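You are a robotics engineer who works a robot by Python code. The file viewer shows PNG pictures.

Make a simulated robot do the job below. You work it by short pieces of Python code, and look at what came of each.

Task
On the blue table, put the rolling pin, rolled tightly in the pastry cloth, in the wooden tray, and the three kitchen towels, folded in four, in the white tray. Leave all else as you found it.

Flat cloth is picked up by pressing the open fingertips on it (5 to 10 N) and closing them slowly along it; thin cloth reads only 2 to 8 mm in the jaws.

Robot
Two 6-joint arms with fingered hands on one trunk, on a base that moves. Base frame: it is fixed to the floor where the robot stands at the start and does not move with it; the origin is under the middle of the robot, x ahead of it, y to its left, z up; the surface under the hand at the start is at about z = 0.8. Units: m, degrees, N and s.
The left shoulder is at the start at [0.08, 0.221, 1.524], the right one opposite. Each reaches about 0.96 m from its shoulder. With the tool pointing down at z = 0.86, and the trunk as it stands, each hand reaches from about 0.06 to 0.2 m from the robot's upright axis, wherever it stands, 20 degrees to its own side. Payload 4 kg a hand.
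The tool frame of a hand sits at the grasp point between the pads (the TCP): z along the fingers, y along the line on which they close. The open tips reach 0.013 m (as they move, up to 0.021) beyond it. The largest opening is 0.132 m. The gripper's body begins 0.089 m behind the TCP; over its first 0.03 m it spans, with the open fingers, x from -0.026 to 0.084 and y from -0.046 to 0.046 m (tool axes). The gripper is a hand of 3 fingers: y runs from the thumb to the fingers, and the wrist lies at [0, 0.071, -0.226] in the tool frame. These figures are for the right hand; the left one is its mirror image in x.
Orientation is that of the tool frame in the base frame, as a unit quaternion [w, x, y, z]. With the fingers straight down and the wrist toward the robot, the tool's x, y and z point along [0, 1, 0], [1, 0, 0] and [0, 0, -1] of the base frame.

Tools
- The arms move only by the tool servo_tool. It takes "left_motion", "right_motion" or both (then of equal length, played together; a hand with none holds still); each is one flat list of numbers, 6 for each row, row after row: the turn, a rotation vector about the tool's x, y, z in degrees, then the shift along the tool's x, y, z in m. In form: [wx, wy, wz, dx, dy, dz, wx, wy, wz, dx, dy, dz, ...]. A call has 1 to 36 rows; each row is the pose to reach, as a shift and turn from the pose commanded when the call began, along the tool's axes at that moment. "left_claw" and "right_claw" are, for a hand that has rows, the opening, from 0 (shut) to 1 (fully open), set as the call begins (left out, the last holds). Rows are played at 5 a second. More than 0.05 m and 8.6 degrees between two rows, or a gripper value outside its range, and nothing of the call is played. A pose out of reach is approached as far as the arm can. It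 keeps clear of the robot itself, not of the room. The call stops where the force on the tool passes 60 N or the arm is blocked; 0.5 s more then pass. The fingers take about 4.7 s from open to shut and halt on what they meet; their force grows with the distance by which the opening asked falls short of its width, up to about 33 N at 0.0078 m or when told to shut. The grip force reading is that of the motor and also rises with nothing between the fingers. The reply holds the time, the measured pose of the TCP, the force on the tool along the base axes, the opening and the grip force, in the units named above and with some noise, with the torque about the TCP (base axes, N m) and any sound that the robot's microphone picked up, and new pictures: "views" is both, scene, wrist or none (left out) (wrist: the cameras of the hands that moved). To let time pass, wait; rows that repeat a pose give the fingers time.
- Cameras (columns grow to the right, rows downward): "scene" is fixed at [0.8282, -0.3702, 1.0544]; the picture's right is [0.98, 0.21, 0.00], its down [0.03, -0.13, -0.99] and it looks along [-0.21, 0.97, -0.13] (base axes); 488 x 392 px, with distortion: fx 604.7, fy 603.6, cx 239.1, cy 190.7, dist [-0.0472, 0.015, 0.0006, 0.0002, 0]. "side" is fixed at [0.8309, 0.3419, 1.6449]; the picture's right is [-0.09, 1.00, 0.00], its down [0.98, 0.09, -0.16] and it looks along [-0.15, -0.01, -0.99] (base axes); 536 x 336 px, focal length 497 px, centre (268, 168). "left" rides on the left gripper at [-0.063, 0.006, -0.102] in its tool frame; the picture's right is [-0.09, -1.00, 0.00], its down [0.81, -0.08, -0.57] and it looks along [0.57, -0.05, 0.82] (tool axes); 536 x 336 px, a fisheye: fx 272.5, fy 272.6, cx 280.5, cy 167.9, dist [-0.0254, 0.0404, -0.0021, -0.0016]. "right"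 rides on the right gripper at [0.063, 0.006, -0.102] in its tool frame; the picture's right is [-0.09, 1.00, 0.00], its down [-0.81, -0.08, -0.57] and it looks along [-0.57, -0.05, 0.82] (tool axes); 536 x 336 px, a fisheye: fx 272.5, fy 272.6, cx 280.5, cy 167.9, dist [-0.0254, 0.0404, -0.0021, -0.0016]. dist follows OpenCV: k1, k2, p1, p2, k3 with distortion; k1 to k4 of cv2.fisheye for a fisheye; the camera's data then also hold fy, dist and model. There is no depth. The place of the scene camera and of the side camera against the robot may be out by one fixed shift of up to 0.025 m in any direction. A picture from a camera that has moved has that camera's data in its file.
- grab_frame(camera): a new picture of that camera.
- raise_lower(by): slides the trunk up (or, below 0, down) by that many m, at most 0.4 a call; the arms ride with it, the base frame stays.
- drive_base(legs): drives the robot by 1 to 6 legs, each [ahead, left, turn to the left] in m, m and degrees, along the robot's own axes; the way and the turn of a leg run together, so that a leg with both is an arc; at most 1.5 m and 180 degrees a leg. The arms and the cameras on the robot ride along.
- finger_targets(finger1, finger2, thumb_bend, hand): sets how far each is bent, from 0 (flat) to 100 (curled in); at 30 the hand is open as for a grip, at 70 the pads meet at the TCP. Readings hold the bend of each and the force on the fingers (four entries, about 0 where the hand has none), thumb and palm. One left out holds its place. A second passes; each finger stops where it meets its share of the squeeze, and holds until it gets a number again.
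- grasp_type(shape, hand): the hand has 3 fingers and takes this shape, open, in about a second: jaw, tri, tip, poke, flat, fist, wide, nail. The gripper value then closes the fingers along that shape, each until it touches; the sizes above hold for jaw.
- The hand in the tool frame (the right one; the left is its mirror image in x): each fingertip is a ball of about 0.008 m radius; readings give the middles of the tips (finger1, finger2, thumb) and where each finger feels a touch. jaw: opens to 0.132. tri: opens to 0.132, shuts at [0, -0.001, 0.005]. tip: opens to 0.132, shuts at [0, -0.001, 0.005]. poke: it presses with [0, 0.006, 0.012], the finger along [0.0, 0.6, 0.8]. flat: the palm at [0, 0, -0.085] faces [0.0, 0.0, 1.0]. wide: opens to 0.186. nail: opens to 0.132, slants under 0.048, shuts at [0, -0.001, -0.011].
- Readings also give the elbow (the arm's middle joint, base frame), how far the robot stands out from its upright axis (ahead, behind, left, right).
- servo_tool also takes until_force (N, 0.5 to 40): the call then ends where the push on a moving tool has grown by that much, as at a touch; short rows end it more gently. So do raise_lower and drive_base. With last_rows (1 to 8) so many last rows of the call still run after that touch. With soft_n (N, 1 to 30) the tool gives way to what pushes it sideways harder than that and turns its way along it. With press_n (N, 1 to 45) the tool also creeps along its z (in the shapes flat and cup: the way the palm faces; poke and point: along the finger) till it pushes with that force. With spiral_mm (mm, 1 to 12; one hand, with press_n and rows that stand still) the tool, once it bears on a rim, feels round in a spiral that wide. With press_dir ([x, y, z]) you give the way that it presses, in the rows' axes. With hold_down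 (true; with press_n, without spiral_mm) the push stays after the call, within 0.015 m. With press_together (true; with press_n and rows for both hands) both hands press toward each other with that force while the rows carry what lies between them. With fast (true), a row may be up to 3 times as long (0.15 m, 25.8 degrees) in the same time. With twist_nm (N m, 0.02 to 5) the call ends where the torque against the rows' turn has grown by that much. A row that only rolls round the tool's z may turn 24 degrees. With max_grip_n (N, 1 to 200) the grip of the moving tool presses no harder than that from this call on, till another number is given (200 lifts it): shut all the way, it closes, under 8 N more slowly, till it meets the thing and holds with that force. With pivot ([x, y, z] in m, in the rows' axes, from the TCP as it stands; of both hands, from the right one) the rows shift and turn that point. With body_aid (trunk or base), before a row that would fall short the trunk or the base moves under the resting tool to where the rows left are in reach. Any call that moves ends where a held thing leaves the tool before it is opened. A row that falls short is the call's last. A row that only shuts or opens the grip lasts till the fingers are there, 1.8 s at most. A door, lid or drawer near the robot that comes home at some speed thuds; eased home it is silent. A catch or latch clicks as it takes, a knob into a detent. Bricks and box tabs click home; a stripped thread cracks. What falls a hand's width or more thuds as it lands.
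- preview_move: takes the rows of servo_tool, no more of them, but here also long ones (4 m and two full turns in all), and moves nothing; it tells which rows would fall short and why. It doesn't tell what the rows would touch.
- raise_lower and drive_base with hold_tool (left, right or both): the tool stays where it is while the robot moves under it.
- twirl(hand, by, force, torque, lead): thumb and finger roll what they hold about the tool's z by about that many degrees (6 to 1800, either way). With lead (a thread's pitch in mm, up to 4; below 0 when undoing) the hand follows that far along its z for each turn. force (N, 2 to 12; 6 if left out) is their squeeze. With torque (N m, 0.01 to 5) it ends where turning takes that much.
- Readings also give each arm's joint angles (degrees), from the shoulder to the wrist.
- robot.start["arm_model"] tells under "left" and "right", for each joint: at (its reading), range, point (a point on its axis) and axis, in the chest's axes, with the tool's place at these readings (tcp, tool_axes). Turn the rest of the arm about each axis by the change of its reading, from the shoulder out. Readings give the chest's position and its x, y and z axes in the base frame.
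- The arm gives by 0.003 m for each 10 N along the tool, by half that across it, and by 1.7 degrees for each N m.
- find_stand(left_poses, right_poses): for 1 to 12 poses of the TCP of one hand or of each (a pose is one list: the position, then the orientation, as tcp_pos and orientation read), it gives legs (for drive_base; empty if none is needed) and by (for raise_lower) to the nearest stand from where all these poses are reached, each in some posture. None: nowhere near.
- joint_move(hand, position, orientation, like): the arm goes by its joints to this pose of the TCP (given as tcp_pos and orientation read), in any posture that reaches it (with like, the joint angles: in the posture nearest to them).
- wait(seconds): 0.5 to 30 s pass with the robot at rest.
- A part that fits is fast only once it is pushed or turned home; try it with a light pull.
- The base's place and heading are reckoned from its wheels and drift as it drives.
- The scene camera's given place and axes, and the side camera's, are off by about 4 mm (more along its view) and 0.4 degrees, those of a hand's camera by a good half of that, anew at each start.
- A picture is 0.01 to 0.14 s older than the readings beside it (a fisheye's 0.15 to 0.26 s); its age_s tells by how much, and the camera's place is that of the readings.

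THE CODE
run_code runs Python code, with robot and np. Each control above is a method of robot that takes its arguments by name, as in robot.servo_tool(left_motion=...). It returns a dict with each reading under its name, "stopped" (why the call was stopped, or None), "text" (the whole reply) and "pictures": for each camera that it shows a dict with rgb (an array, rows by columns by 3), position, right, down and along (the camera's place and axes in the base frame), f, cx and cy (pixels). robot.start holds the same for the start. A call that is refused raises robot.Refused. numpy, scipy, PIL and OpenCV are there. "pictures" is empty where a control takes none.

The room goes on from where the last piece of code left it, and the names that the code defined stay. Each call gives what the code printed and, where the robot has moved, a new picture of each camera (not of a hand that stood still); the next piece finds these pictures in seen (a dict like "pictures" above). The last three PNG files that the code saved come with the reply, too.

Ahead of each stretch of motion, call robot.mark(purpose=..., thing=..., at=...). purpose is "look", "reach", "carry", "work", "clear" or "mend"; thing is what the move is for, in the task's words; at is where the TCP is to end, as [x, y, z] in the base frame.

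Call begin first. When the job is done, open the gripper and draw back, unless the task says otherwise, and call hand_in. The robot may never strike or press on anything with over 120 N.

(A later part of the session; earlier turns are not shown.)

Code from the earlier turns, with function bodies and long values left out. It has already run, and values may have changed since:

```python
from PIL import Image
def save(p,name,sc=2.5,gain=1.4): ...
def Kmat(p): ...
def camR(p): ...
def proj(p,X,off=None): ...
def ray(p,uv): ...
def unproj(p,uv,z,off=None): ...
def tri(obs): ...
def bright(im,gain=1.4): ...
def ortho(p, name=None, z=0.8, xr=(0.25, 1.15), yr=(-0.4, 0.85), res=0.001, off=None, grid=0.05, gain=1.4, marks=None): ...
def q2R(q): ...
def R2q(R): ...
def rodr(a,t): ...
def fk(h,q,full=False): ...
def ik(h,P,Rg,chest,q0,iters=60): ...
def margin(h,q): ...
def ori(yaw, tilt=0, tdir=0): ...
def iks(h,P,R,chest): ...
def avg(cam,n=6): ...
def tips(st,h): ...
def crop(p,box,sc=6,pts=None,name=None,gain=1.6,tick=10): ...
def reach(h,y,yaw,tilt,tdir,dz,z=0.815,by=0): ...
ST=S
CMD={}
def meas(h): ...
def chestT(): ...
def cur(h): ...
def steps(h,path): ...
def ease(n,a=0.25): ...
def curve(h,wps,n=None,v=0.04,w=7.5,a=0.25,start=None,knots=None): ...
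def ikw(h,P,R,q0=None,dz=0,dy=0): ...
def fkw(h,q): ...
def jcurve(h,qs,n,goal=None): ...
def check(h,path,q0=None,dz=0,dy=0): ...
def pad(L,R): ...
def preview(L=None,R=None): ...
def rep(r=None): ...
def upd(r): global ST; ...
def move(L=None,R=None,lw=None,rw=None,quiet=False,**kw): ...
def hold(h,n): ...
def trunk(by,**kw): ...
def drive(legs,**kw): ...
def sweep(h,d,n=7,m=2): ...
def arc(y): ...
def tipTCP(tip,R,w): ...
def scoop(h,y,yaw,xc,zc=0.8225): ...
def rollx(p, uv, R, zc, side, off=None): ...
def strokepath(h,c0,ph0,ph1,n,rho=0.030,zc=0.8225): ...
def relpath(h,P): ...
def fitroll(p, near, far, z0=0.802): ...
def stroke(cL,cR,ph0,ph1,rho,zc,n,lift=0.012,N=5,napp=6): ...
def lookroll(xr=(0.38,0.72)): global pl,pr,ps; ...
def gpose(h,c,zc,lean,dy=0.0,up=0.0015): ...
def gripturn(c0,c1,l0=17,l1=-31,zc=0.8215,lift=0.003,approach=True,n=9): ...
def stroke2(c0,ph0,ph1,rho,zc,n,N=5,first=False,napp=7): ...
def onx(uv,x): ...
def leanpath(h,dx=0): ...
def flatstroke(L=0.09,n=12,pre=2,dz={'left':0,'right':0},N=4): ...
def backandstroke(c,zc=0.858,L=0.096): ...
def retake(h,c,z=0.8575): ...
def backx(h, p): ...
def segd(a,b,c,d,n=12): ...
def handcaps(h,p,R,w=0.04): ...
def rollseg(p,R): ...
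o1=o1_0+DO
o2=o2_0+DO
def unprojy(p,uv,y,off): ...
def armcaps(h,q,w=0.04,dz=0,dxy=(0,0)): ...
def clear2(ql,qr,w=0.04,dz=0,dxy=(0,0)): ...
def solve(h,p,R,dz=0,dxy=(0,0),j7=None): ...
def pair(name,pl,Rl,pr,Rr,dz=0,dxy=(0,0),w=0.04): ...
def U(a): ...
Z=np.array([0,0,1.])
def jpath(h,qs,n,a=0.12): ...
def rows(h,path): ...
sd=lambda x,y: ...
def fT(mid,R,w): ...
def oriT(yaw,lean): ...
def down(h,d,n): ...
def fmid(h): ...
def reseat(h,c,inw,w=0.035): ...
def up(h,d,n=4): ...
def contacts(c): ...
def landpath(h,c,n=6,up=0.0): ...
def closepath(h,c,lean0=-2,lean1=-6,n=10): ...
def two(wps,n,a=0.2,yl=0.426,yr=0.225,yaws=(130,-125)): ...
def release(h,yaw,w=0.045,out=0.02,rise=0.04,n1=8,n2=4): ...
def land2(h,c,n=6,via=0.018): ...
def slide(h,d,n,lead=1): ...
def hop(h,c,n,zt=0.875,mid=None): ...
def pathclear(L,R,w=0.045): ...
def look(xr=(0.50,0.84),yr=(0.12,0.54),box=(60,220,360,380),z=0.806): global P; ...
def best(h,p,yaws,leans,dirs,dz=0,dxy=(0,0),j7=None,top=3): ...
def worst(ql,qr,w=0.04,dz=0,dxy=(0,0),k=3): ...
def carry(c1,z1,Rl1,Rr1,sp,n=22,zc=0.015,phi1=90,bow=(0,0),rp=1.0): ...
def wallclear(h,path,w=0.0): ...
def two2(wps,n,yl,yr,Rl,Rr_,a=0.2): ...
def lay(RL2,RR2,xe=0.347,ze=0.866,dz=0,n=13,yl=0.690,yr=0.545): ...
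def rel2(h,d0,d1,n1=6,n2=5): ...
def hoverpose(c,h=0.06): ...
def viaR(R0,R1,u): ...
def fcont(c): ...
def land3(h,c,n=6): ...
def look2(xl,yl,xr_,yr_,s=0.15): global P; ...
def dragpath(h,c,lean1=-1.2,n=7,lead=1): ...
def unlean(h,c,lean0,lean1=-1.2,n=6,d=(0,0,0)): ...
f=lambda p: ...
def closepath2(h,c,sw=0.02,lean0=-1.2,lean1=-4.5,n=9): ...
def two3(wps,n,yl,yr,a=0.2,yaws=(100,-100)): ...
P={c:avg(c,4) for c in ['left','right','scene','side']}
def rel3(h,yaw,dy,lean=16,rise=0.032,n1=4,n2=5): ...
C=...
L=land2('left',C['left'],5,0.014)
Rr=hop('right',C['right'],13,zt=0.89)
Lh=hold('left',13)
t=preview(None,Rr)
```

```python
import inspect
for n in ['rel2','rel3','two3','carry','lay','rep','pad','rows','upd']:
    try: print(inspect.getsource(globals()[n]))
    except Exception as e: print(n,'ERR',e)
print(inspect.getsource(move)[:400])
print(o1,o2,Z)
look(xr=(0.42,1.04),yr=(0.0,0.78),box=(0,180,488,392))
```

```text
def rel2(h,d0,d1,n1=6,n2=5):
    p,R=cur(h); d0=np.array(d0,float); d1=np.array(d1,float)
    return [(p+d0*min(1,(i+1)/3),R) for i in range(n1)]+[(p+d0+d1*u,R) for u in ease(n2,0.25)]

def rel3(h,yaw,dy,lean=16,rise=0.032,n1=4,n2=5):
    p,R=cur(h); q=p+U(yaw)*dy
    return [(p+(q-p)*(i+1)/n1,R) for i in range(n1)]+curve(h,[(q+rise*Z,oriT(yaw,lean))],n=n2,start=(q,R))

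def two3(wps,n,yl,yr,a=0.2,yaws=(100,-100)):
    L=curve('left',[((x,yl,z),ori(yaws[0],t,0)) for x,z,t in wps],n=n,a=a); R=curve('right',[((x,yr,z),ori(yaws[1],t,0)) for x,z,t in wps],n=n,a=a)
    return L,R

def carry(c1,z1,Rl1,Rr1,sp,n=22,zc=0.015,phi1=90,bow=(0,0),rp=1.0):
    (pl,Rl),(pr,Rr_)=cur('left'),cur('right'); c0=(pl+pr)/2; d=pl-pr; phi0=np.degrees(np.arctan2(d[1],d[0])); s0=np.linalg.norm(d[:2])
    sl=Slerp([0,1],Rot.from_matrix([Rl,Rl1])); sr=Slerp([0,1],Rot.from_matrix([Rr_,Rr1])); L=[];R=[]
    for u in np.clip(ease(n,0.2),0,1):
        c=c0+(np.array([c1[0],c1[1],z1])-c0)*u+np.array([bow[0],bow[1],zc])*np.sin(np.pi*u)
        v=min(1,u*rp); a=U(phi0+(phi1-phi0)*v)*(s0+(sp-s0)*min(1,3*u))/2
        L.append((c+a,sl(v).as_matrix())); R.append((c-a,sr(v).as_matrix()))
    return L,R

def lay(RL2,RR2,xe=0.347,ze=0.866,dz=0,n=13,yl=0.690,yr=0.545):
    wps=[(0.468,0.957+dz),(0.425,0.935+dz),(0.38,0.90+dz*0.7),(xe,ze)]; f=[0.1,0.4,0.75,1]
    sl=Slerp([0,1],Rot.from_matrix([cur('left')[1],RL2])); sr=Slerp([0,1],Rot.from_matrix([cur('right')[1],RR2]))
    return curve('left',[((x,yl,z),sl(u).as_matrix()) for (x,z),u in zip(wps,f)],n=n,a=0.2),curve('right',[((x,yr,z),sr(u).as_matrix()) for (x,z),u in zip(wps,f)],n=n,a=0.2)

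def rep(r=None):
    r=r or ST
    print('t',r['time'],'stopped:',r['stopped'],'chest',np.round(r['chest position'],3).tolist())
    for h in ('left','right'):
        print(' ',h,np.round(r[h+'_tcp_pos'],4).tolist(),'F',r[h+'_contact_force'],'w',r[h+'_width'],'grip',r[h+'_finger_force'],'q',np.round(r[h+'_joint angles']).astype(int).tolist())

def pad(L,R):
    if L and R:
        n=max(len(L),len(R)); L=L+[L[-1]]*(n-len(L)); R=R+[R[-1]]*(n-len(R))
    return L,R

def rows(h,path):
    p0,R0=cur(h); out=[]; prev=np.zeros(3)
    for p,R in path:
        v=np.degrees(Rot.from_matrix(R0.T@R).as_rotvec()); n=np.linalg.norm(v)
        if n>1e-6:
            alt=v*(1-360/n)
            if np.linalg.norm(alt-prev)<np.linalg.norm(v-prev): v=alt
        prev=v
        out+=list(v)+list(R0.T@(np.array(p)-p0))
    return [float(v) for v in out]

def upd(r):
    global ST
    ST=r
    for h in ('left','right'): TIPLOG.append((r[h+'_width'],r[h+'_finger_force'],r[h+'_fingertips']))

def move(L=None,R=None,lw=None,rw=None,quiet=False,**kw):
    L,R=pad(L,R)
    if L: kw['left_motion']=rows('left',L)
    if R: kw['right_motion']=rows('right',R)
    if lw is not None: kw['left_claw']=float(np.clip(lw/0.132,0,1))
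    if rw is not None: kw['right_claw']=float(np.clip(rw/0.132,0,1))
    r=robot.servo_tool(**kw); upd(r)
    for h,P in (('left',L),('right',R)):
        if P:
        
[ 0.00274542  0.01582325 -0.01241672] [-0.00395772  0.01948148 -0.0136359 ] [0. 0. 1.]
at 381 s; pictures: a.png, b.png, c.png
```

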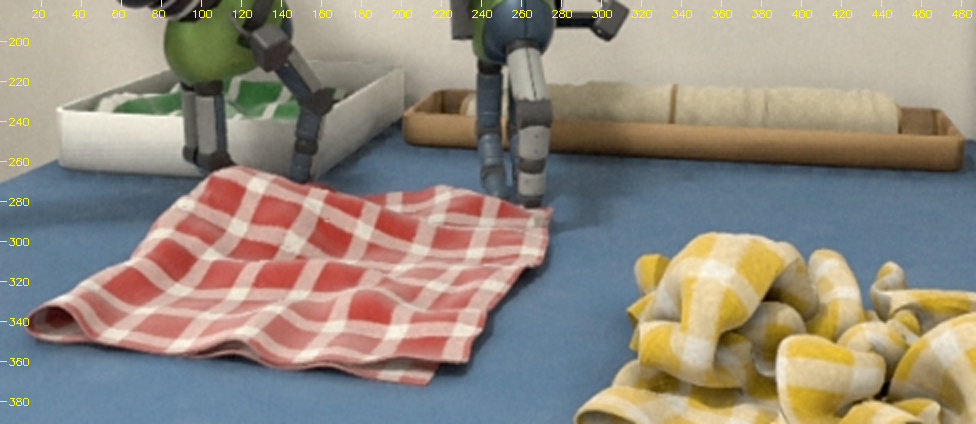

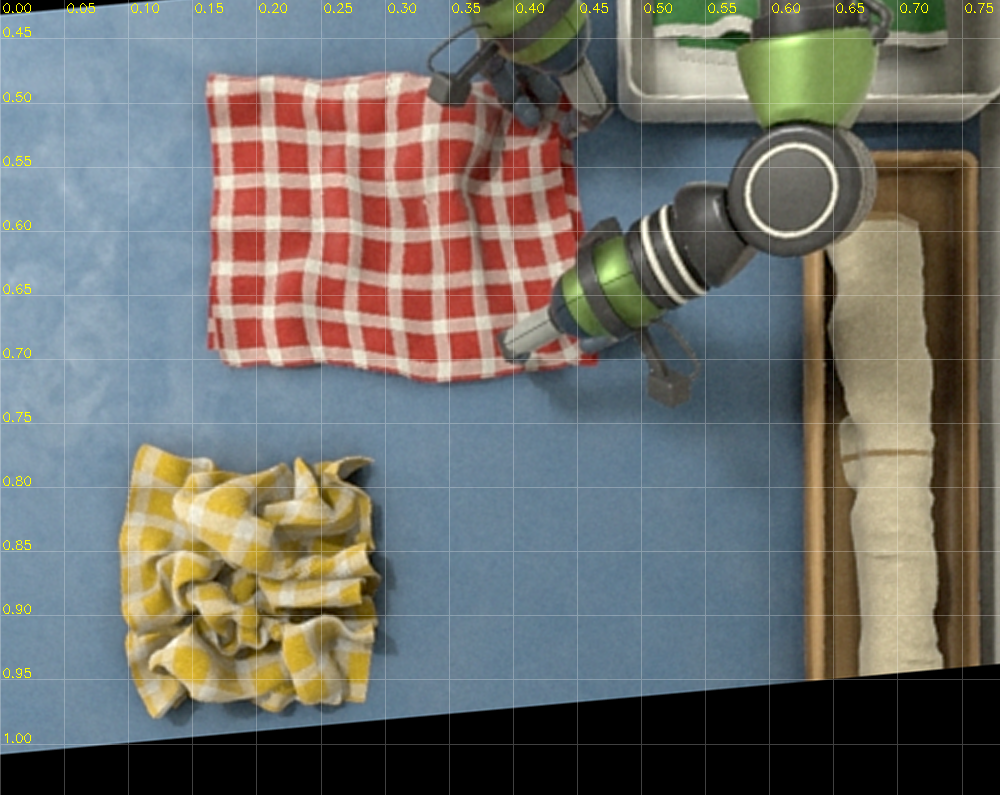

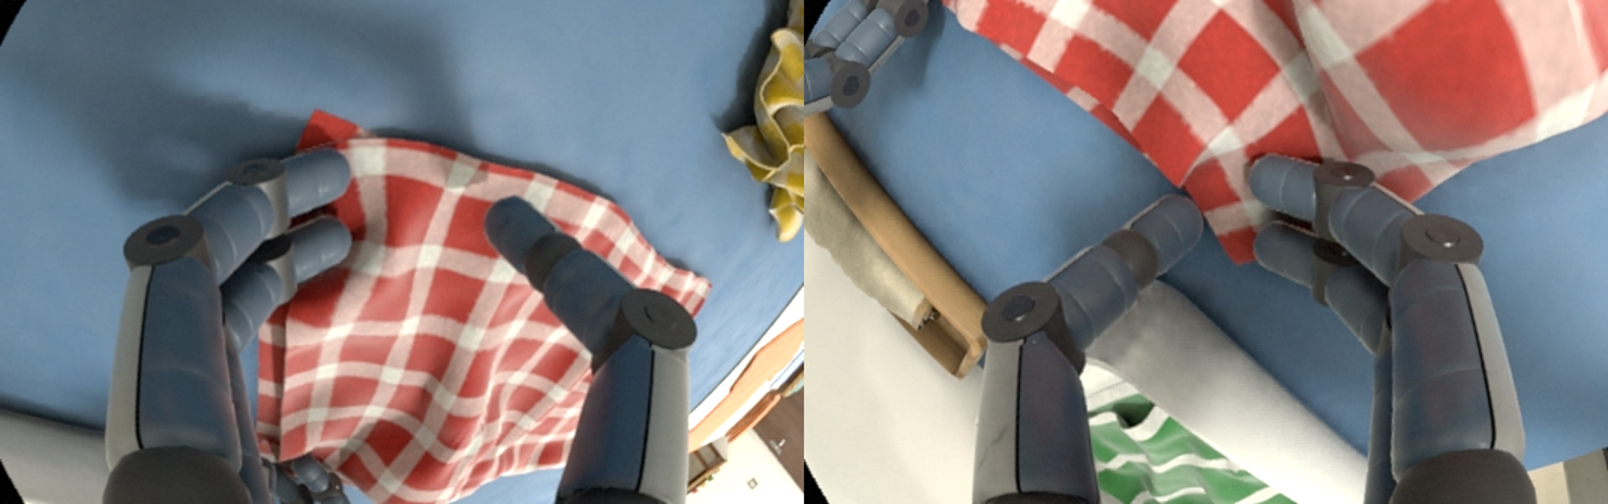

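```python
CMD.clear()
C={'left':dict(yaw=98,w=0.042,lean=-1),'right':dict(yaw=-94,w=0.042,lean=-1)}
tl=np.array([0.668,0.312,0.8165]); tr=np.array([0.519,0.309,0.8165])
mk=[]
for h,t in (('left',tl),('right',tr)):
    R=oriT(C[h]['yaw'],-1); C[h]['mid']=t+R@np.array([0,0.029,0.005]); mk+=fcont(C[h])+[t]
ortho(P['side'],'b.png',z=0.808,xr=(0.45,0.75),yr=(0.13,0.5),res=0.00035,off=o1,grid=0.02,gain=1.8,marks=mk)
pair('pinch',tl,oriT(98,-1),tr,oriT(-94,-1))
L=hop('left',C['left'],11,zt=0.862); R=hop('right',C['right'],11,zt=0.88)
print(steps('left',L),steps('right',R),check('left',L),check('right',R),pathclear(L,R))
print(preview(L,R))
for p,Rr in R: print(np.round(p,3))
```

```text
pinch      L e0.000 m 21 [-13  45  23  43 -60  91] | R e0.000 m 42 [-22  14  74  36 -73 110] | clr 0.019 ymax 0.569
(np.float64(0.020567633447463412), np.float64(3.1760322369811296)) (np.float64(0.027035523659752623), np.float64(5.515797052701335)) err 0.0000 margin 21 q [-13, 45, 0, 23, 43, -60, 91] err 0.0000 margin 19 q [-22, 14, 0, 74, 36, -73, 110] [0.073 0.065 0.058 0.051 0.045 0.036 0.027 0.018 0.013 0.019 0.019]
every row is in reach
left fingertips at the last pose, as now bent (base frame): [[0.675, 0.341, 0.811], [0.652, 0.338, 0.811], [0.671, 0.283, 0.811]]
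right fingertips at the last pose, as now bent (base frame): [[0.528, 0.293, 0.807], [0.504, 0.294, 0.808], [0.518, 0.325, 0.808]]
[0.514 0.429 0.833]
[0.515 0.424 0.86 ]
[0.515 0.415 0.872]
[0.516 0.398 0.877]
[0.516 0.378 0.88 ]
[0.517 0.359 0.879]
[0.518 0.339 0.876]
[0.519 0.322 0.869]
[0.519 0.313 0.857]
[0.519 0.31  0.831]
[0.519 0.309 0.816]
at 381 s; pictures: scene, side, b.png
```

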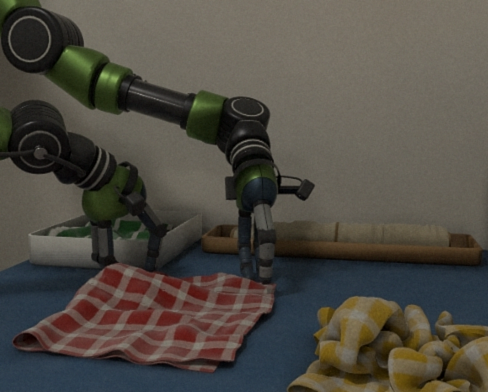

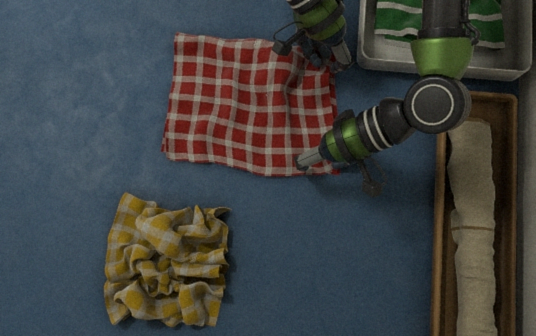

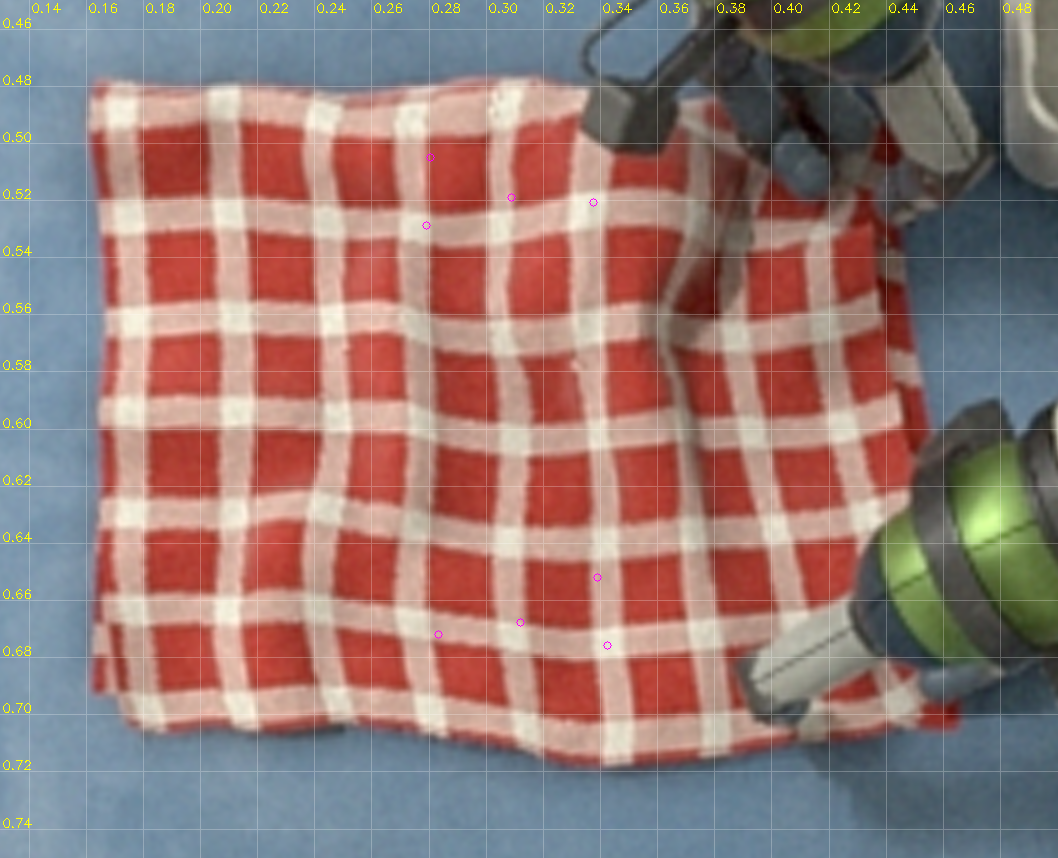

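```python
tl=np.array([0.669,0.314,0.819]); tr=np.array([0.519,0.309,0.820])
for h,t in (('left',tl),('right',tr)):
    R=oriT(C[h]['yaw'],-1); C[h]['mid']=t+R@np.array([0,0.029,0.005])
L=hop('left',C['left'],13,zt=0.858); R=hop('right',C['right'],13,zt=0.878)
print(preview(L,R)[:40],pathclear(L,R).min())
robot.mark(purpose='reach',thing='red kitchen towel, middle line for the second fold',at=tl.tolist())
move(L,R,lw=0.042,rw=0.042)
P={c:avg(c,4) for c in ['left','right','scene','side']}
crop(P['scene'],(0,180,330,392),3,name='a.png',gain=2,tick=20)
Image.fromarray(np.hstack([bright(P['left']['rgb'],2),bright(P['right']['rgb'],2)])).resize((1608,504)).save('c.png')
print(np.round(tips(ST,'left'),3),np.round(tips(ST,'right'),3))
```

```text
every row is in reach
left fingertips at 0.016
t 384.4 stopped: None chest [0.004, 0.289, 1.443]
  left [0.6692, 0.3138, 0.8176] F [0.1, 1.7, 1.4] w 0.0418 grip 0.1 q [-13, 42, 0, 30, 41, -63, 94]
  right [0.5172, 0.3087, 0.817] F [0.2, -0.3, 4.3] w 0.0414 grip 0.1 q [-22, 13, 0, 76, 36, -74, 111]
[[0.677 0.344 0.813]
 [0.654 0.34  0.813]
 [0.673 0.285 0.813]] [[0.527 0.279 0.812]
 [0.503 0.28  0.812]
 [0.519 0.339 0.813]]
at 384 s; pictures: scene, right, left, side, a.png, c.png
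```

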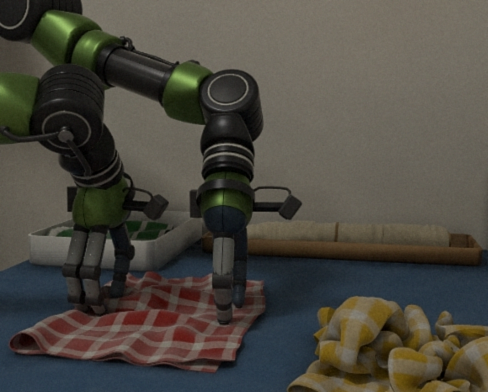

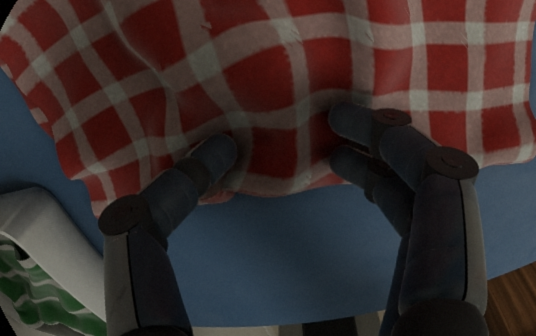

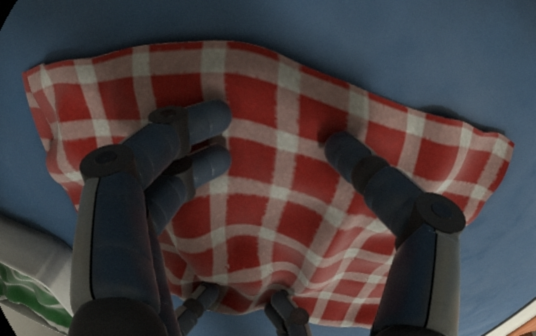

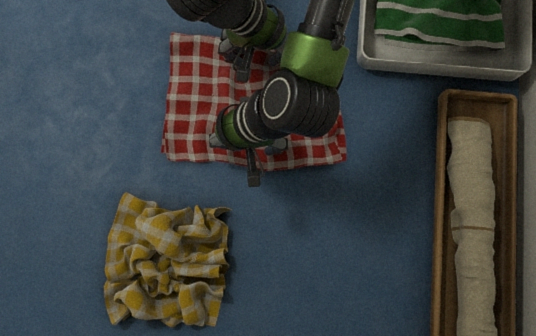

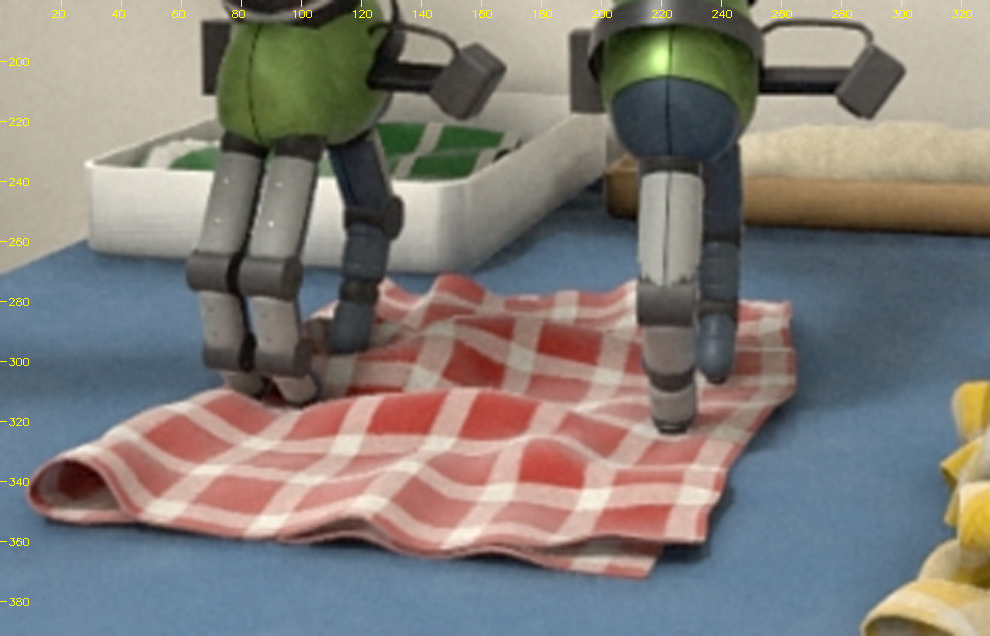

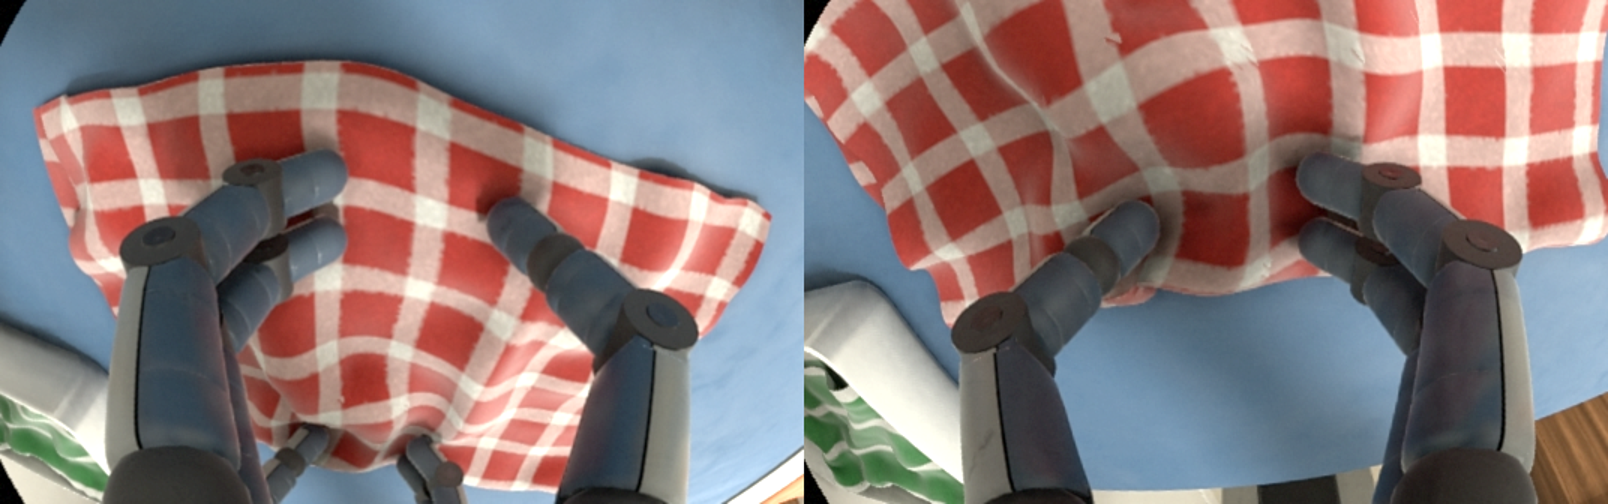

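```python
robot.mark(purpose='work',thing='red kitchen towel, pinch on the middle line',at=[0.669,0.314,0.815])
move(down('left',0.002,3),down('right',0.001,3),press_n=8)
move(closepath('left',C['left'],-1,-4,9),closepath('right',C['right'],-1,-4,9),lw=0,rw=0,press_n=8)
print(ST['text'][:1500])
P={c:avg(c,4) for c in ['left','right','scene','side']}
crop(P['scene'],(0,180,330,392),3,name='a.png',gain=2,tick=20)
Image.fromarray(np.hstack([bright(P['left']['rgb'],2),bright(P['right']['rgb'],2)])).resize((1608,504)).save('c.png')
```

```text
t 385.7 stopped: None chest [0.003, 0.289, 1.443]
  left [0.6696, 0.3128, 0.816] F [-1.1, 1.6, 7.8] w 0.042 grip 0.1 q [-13, 43, 0, 27, 42, -62, 93]
  right [0.5173, 0.3095, 0.8159] F [-0.1, -0.1, 8.2] w 0.0426 grip 0.1 q [-22, 13, 0, 76, 36, -73, 110]
t 388.1 stopped: None chest [0.003, 0.289, 1.443]
  left [0.6706, 0.3134, 0.817] F [-1.0, 1.0, 8.9] w 0.0 grip 33.0 q [-14, 45, 0, 25, 39, -61, 95]
  right [0.5174, 0.3085, 0.816] F [1.3, -1.0, 5.4] w 0.0008 grip 32.8 q [-23, 14, 0, 75, 33, -74, 112]
time: 388.1
left_tcp_pos: [0.6706, 0.3134, 0.817]
left_orientation: [-0.001, -0.07, 0.997, 0.035]
left_contact_force: [-1.0, 1.0, 8.9]
left_wrist_torque: [-0.15, -0.02, 0.0]
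left_width: 0.0
left_finger_force: 33.0
left_shape: jaw
left_bend: [71.0, 71.0, 67.0]
left_finger forces: [0.1, 0.1, 0.1, 0.0, 0.1, 0.0]
left_fingertips: [[-0.0122, 0.0028, 0.006], [0.0116, 0.0044, 0.0061], [0.0001, -0.0147, 0.0038]]
left_joint angles: [-13.9, 44.7, 0.0, 24.8, 38.7, -60.6, 94.8]
left_elbow: [0.363, 0.44, 1.203]
right_tcp_pos: [0.5174, 0.3085, 0.816]
right_orientation: [0.037, 0.999, -0.032, 0.0]
right_contact_force: [1.3, -1.0, 5.4]
right_wrist_torque: [0.06, 0.23, 0.01]
right_width: 0.0008
right_finger_force: 32.8
right_shape: jaw
right_bend: [72.0, 71.0, 67.0]
right_finger forces: [0.0, 0.0, 0.1, 0.0, 0.0, 0.1]
right_fingertips: [[0.0118, 0.0025, 0.0037], [-0.0128, 0.0042, 0.0057], [0.0, -0.0117, 0.0033]]
right_joint angles: [-23.3, 14.0, 0.0, 75.4, 32.8, -73.8, 112.0]
right_elbow: [0.198, 0.119, 1.089]
left joints allow a turn about the tool's z of: [0.0, -50.0]
right joints allow a turn about the tool's z of: [50.0, -70.0]
trunk travel left (down, up): [-0.696, 0.144]
robot x, y, heading: [-0.0039, 0.288, 0.2]
stands out: [0.76, 0.29, 0.31, 0.31]
chest position: [0.0028, 0.2894, 1.4431]
chest axes: [[1.0, 0.0016, -0.0015], [-0.0016, 1.0, -0.0004], [0.0015, 0.0004, 1.0]]
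at 388 s; pictures: scene, right, left, side, a.png, c.png
```

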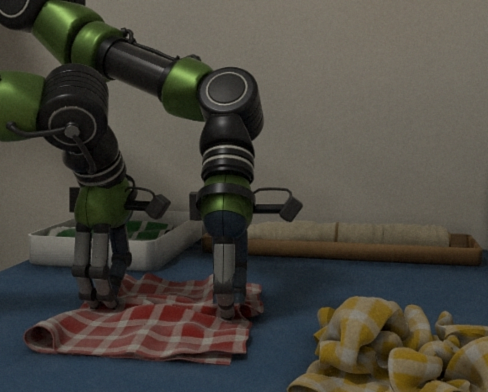

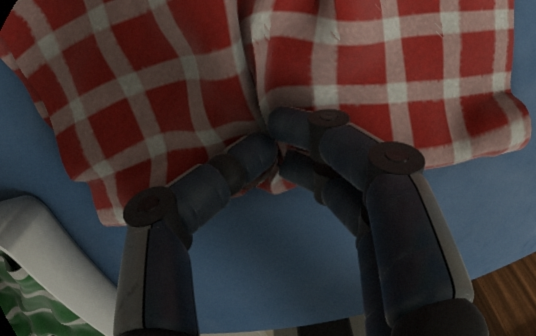

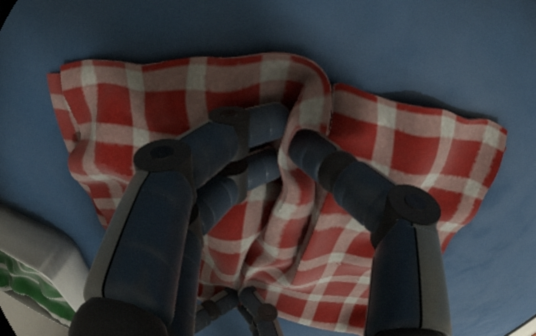

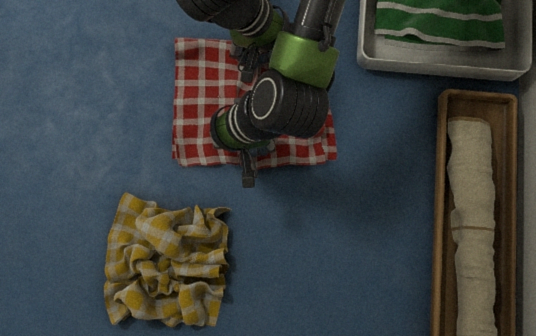

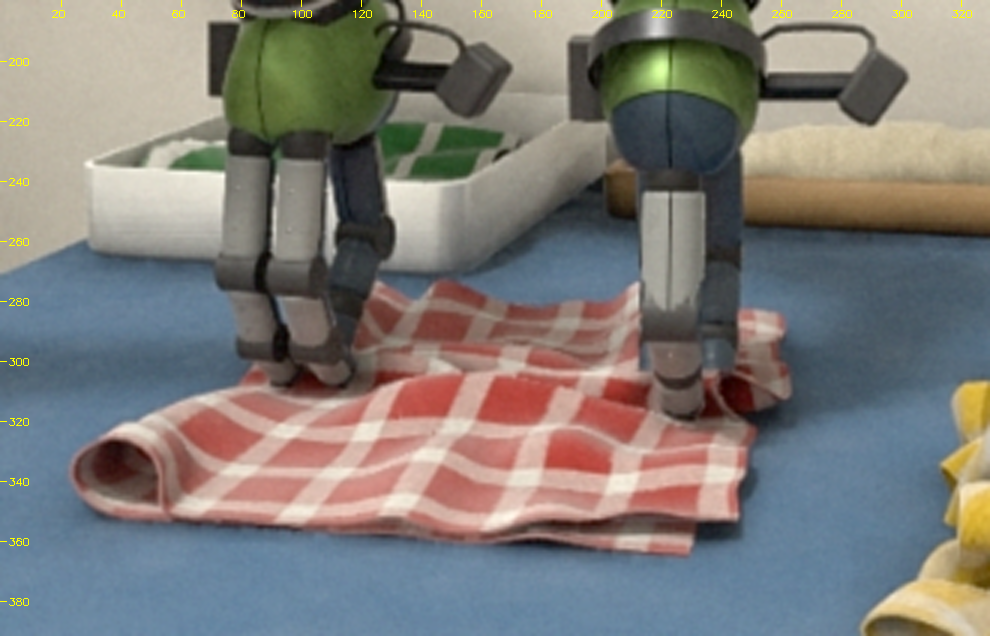

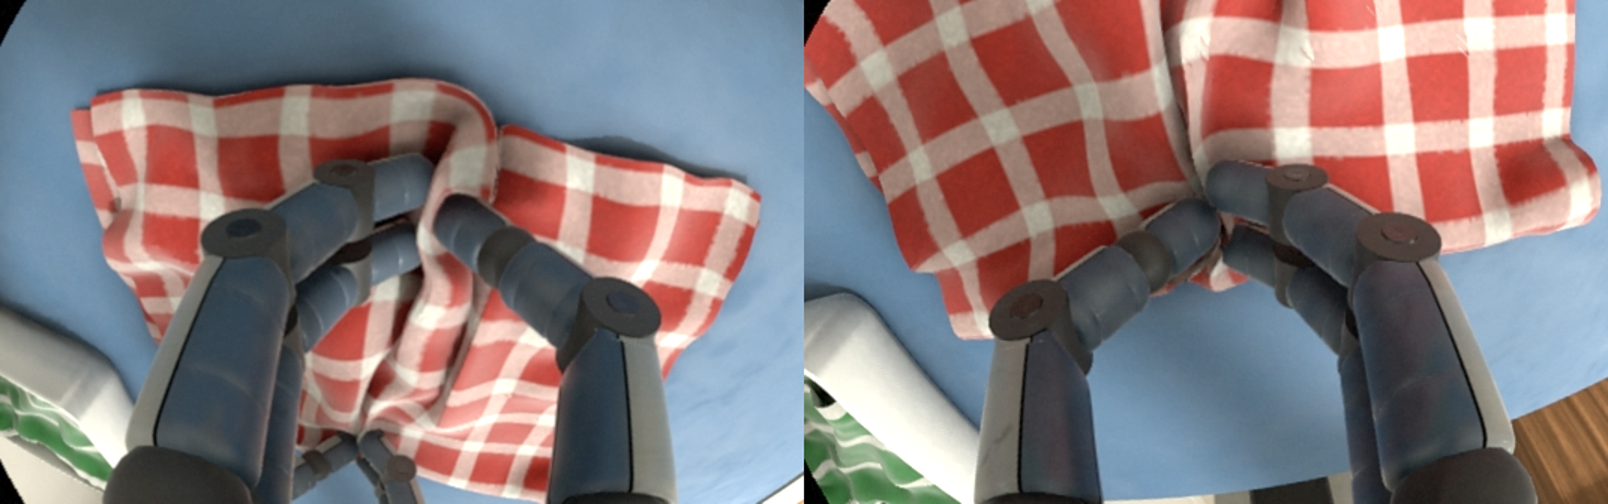

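```python
robot.mark(purpose='work',thing='red kitchen towel, lift by the middle line to fold it',at=[0.669,0.314,0.99])
L=up('left',[-0.002,0,0.06],5); R=up('right',[0,0,0.06],5)
move(L,R)
P={c:avg(c,4) for c in ['left','right','scene','side']}
crop(P['scene'],(0,160,330,392),3,name='a.png',gain=2,tick=20)
Image.fromarray(np.hstack([bright(P['left']['rgb'],2),bright(P['right']['rgb'],2)])).resize((1608,504)).save('c.png')
```

```text
t 390.1 stopped: None chest [0.005, 0.289, 1.443]
  left [0.6672, 0.3135, 0.8732] F [-1.0, 0.7, 0.8] w 0.0011 grip 32.9 q [-14, 37, 0, 49, 34, -74, 106]
  right [0.5171, 0.3084, 0.8741] F [1.8, -0.9, -0.3] w 0.0006 grip 32.9 q [-23, 13, 0, 86, 32, -82, 118]
at 390 s; pictures: scene, right, left, side, a.png, c.png
```

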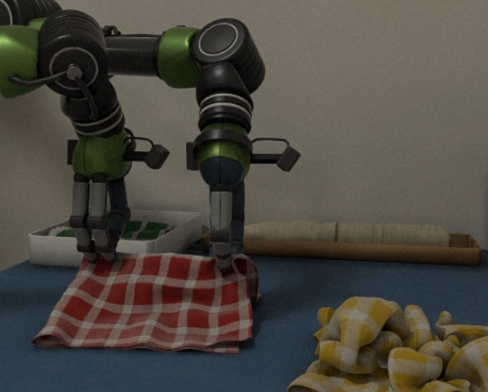

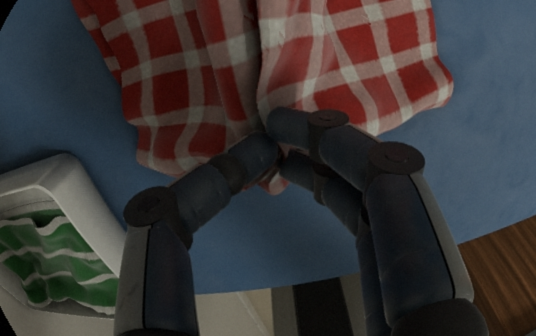

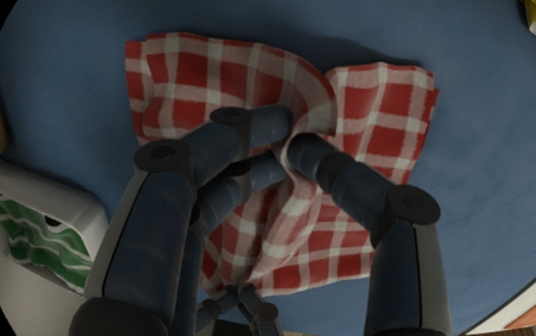

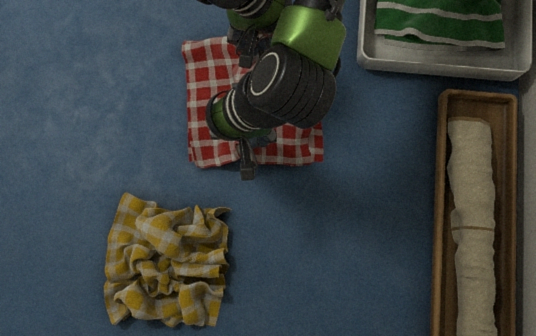

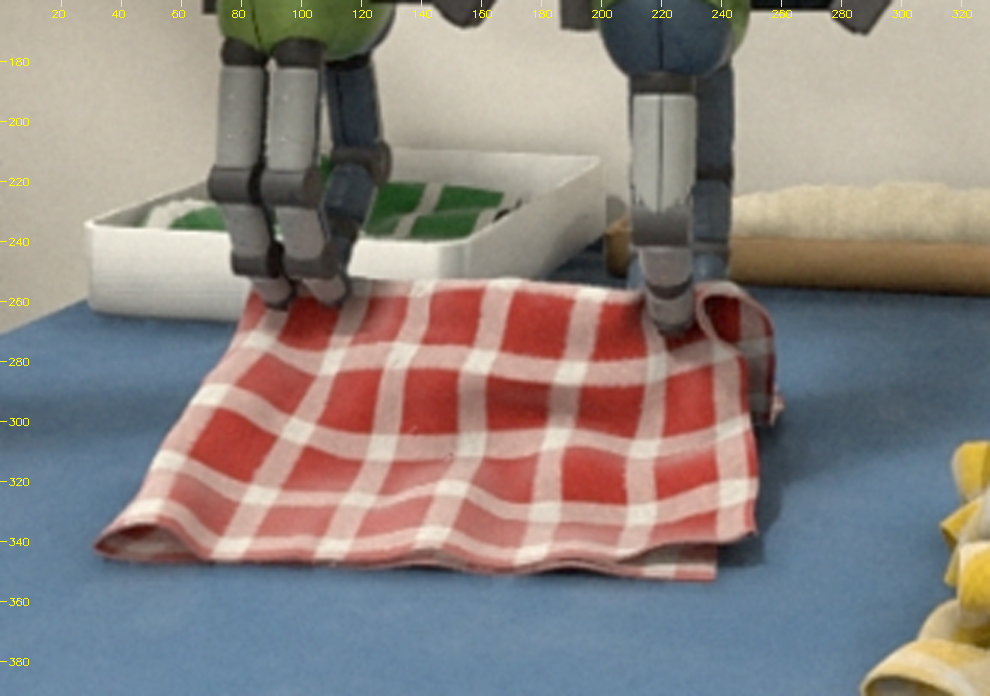

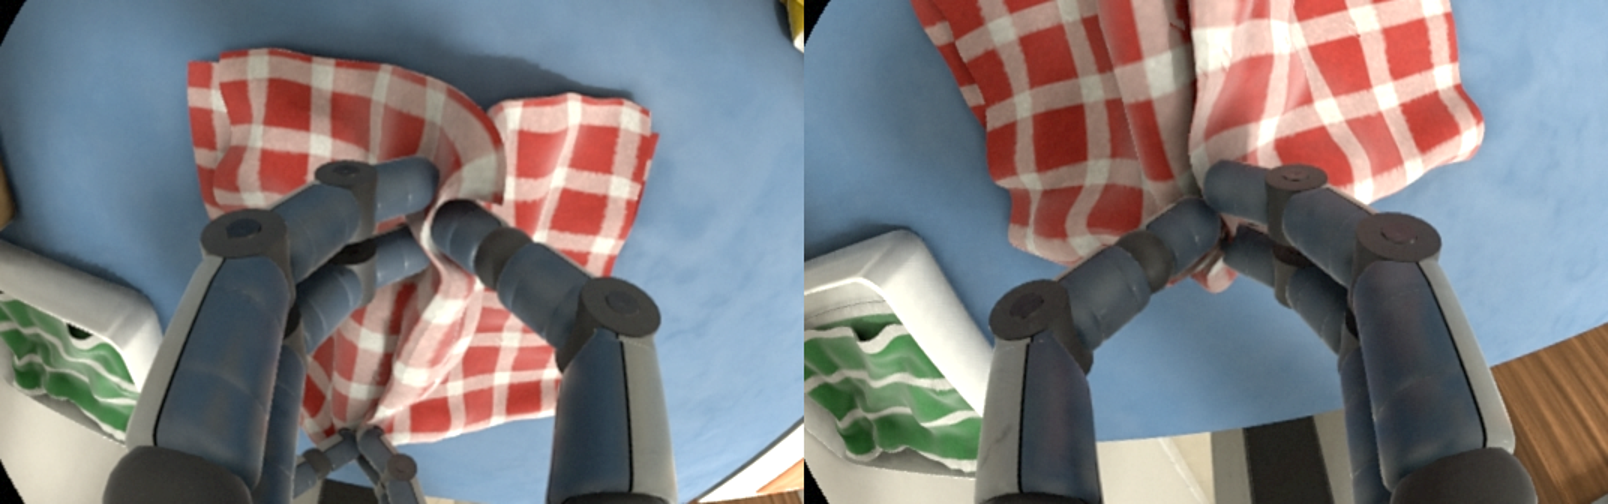

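```python
L=up('left',[-0.010,0.01,0.12],7); R=up('right',[-0.008,0.005,0.12],7)
print(preview(L,R)[:30])
move(L,R)
P={c:avg(c,4) for c in ['left','right','scene','side']}
crop(P['scene'],(0,100,330,392),3,name='a.png',gain=2,tick=20)
Image.fromarray(np.hstack([bright(P['left']['rgb'],2),bright(P['right']['rgb'],2)])).resize((1608,504)).save('c.png')
```

```text
every row is in reach
left fin
t 392.0 stopped: None chest [0.005, 0.289, 1.443]
  left [0.6571, 0.3227, 0.9938] F [-0.6, 0.6, 1.0] w 0.0011 grip 33.0 q [-13, 35, 0, 73, 33, -93, 117]
  right [0.5095, 0.3138, 0.9935] F [2.0, -1.5, 0.3] w 0.0004 grip 32.6 q [-24, 17, 0, 102, 31, -98, 128]
at 394 s; pictures: scene, right, left, side, a.png, c.png
```

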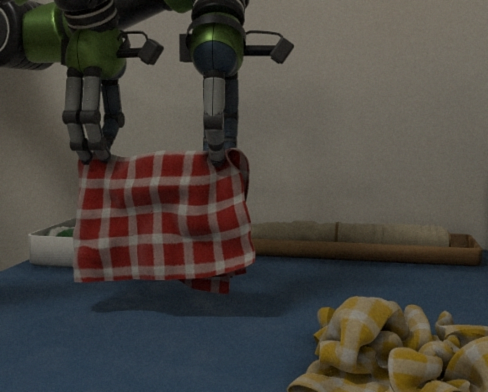

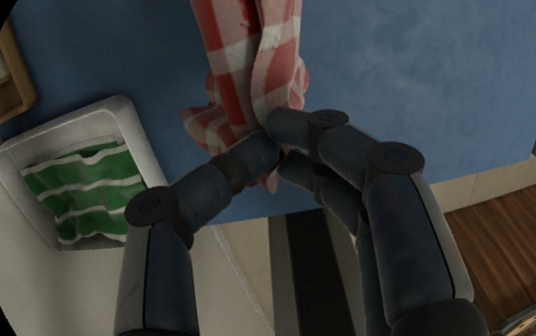

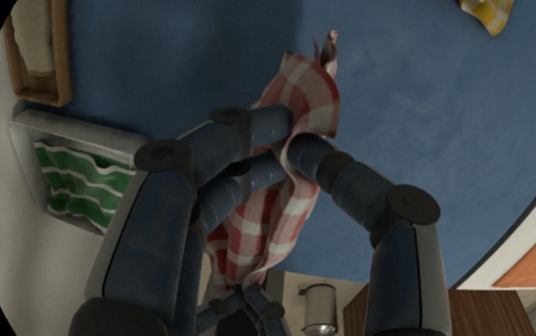

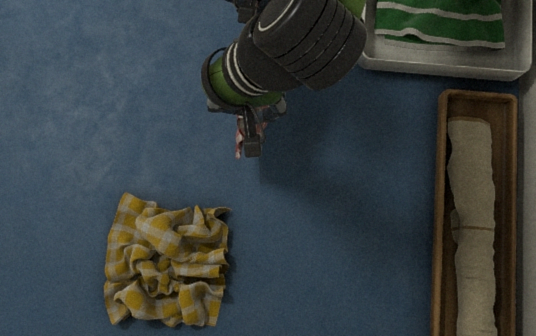

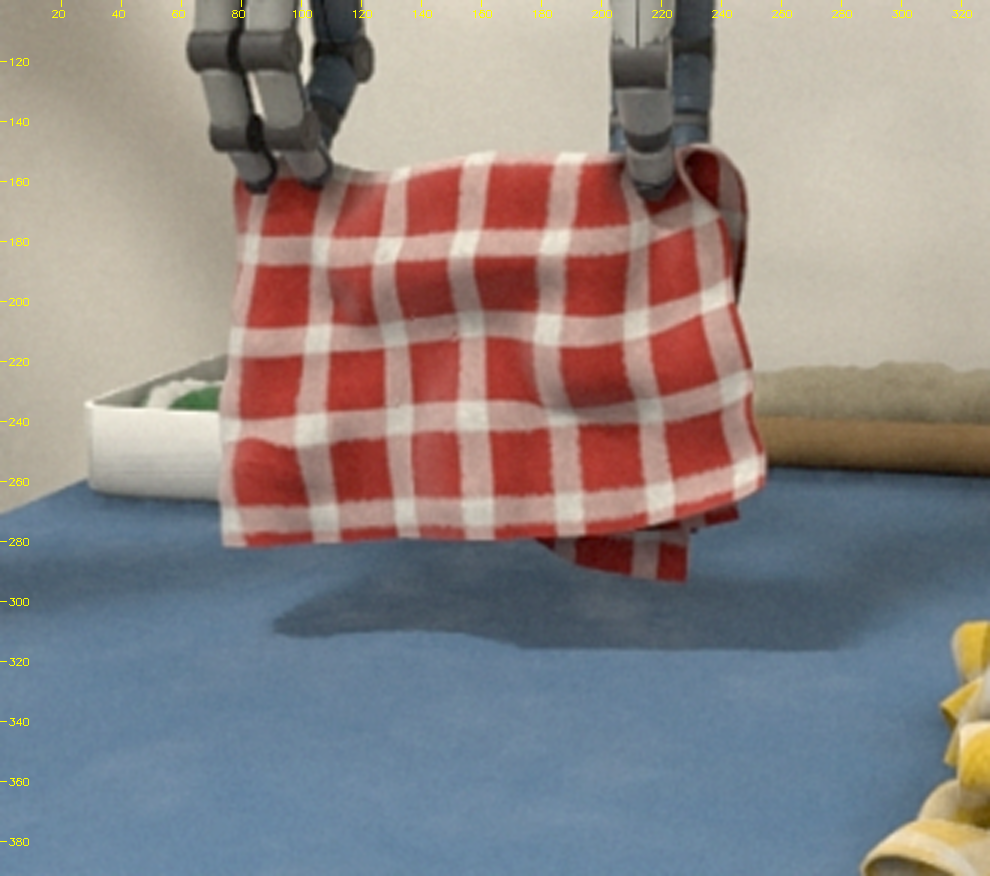

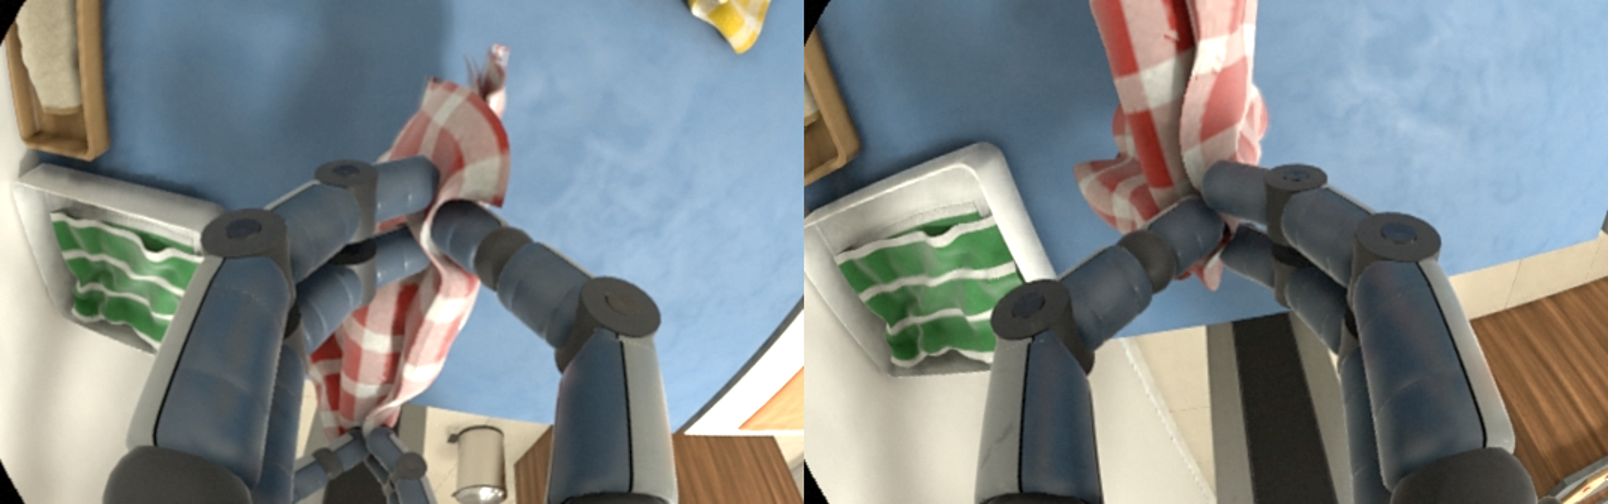

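```python
RL1=ori(165,24,50); RR1=ori(-20,28,35)
sp=np.linalg.norm((cur('left')[0]-cur('right')[0])[:2]); print(sp)
L,R=carry((0.480,0.617),1.018,RL1,RR1,sp,n=18,zc=0.03)
print(steps('left',L),steps('right',R),check('left',L),check('right',R),pathclear(L,R,0.0),wallclear('left',L))
t=preview(L,R); print(t[:300])
if t.startswith('every'):
    robot.mark(purpose='carry',thing='red kitchen towel to the white tray',at=L[-1][0].tolist())
    move(L,R)
    P={c:avg(c,4) for c in ['left','right','scene','side']}
    crop(P['scene'],(0,80,280,300),4,name='a.png',gain=2,tick=20)
    ortho(P['side'],'b.png',z=0.85,xr=(0.40,0.65),yr=(0.42,0.80),res=0.0004,off=o1,grid=0.05,gain=1.8)
    Image.fromarray(np.hstack([bright(P['left']['rgb'],2),bright(P['right']['rgb'],2)])).resize((1608,504)).save('c.png')
```

```text
0.149528091006339
(np.float64(0.02865113134091492), np.float64(4.577625426891029)) (np.float64(0.018291212883419457), np.float64(5.078058428276419)) err 0.0001 margin 19 q [26, -7, 0, 128, 19, -70, 133] err 0.0001 margin 9 q [-46, 28, 0, 86, 32, -103, 68] [-0.011 -0.006  0.001  0.009  0.016  0.018  0.017  0.016  0.015  0.015
  0.014  0.014  0.014  0.014  0.014  0.015  0.015  0.015] 0.741
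every row is in reach
left fingertips at the last pose, as now bent (base frame): [[0.48, 0.704, 1.019], [0.476, 0.683, 1.009], [0.49, 0.689, 1.017]]
right fingertips at the last pose, as now bent (base frame): [[0.486, 0.554, 1.016], [0.482, 0.533, 1.006], [0.472, 0.547, 1.011]]
t 399.2 stopped: None chest [0.003, 0.291, 1.443]
  left [0.4785, 0.6907, 1.0178] F [1.3, -2.1, -0.7] w 0.0009 grip 32.9 q [25, -7, 0, 129, 18, -71, 133]
  right [0.4801, 0.5426, 1.0145] F [0.0, 0.8, 0.5] w 0.0 grip 33.3 q [-46, 28, 0, 86, 32, -103, 68]
at 399 s; pictures: scene, right, left, side, a.png, b.png, c.png
```

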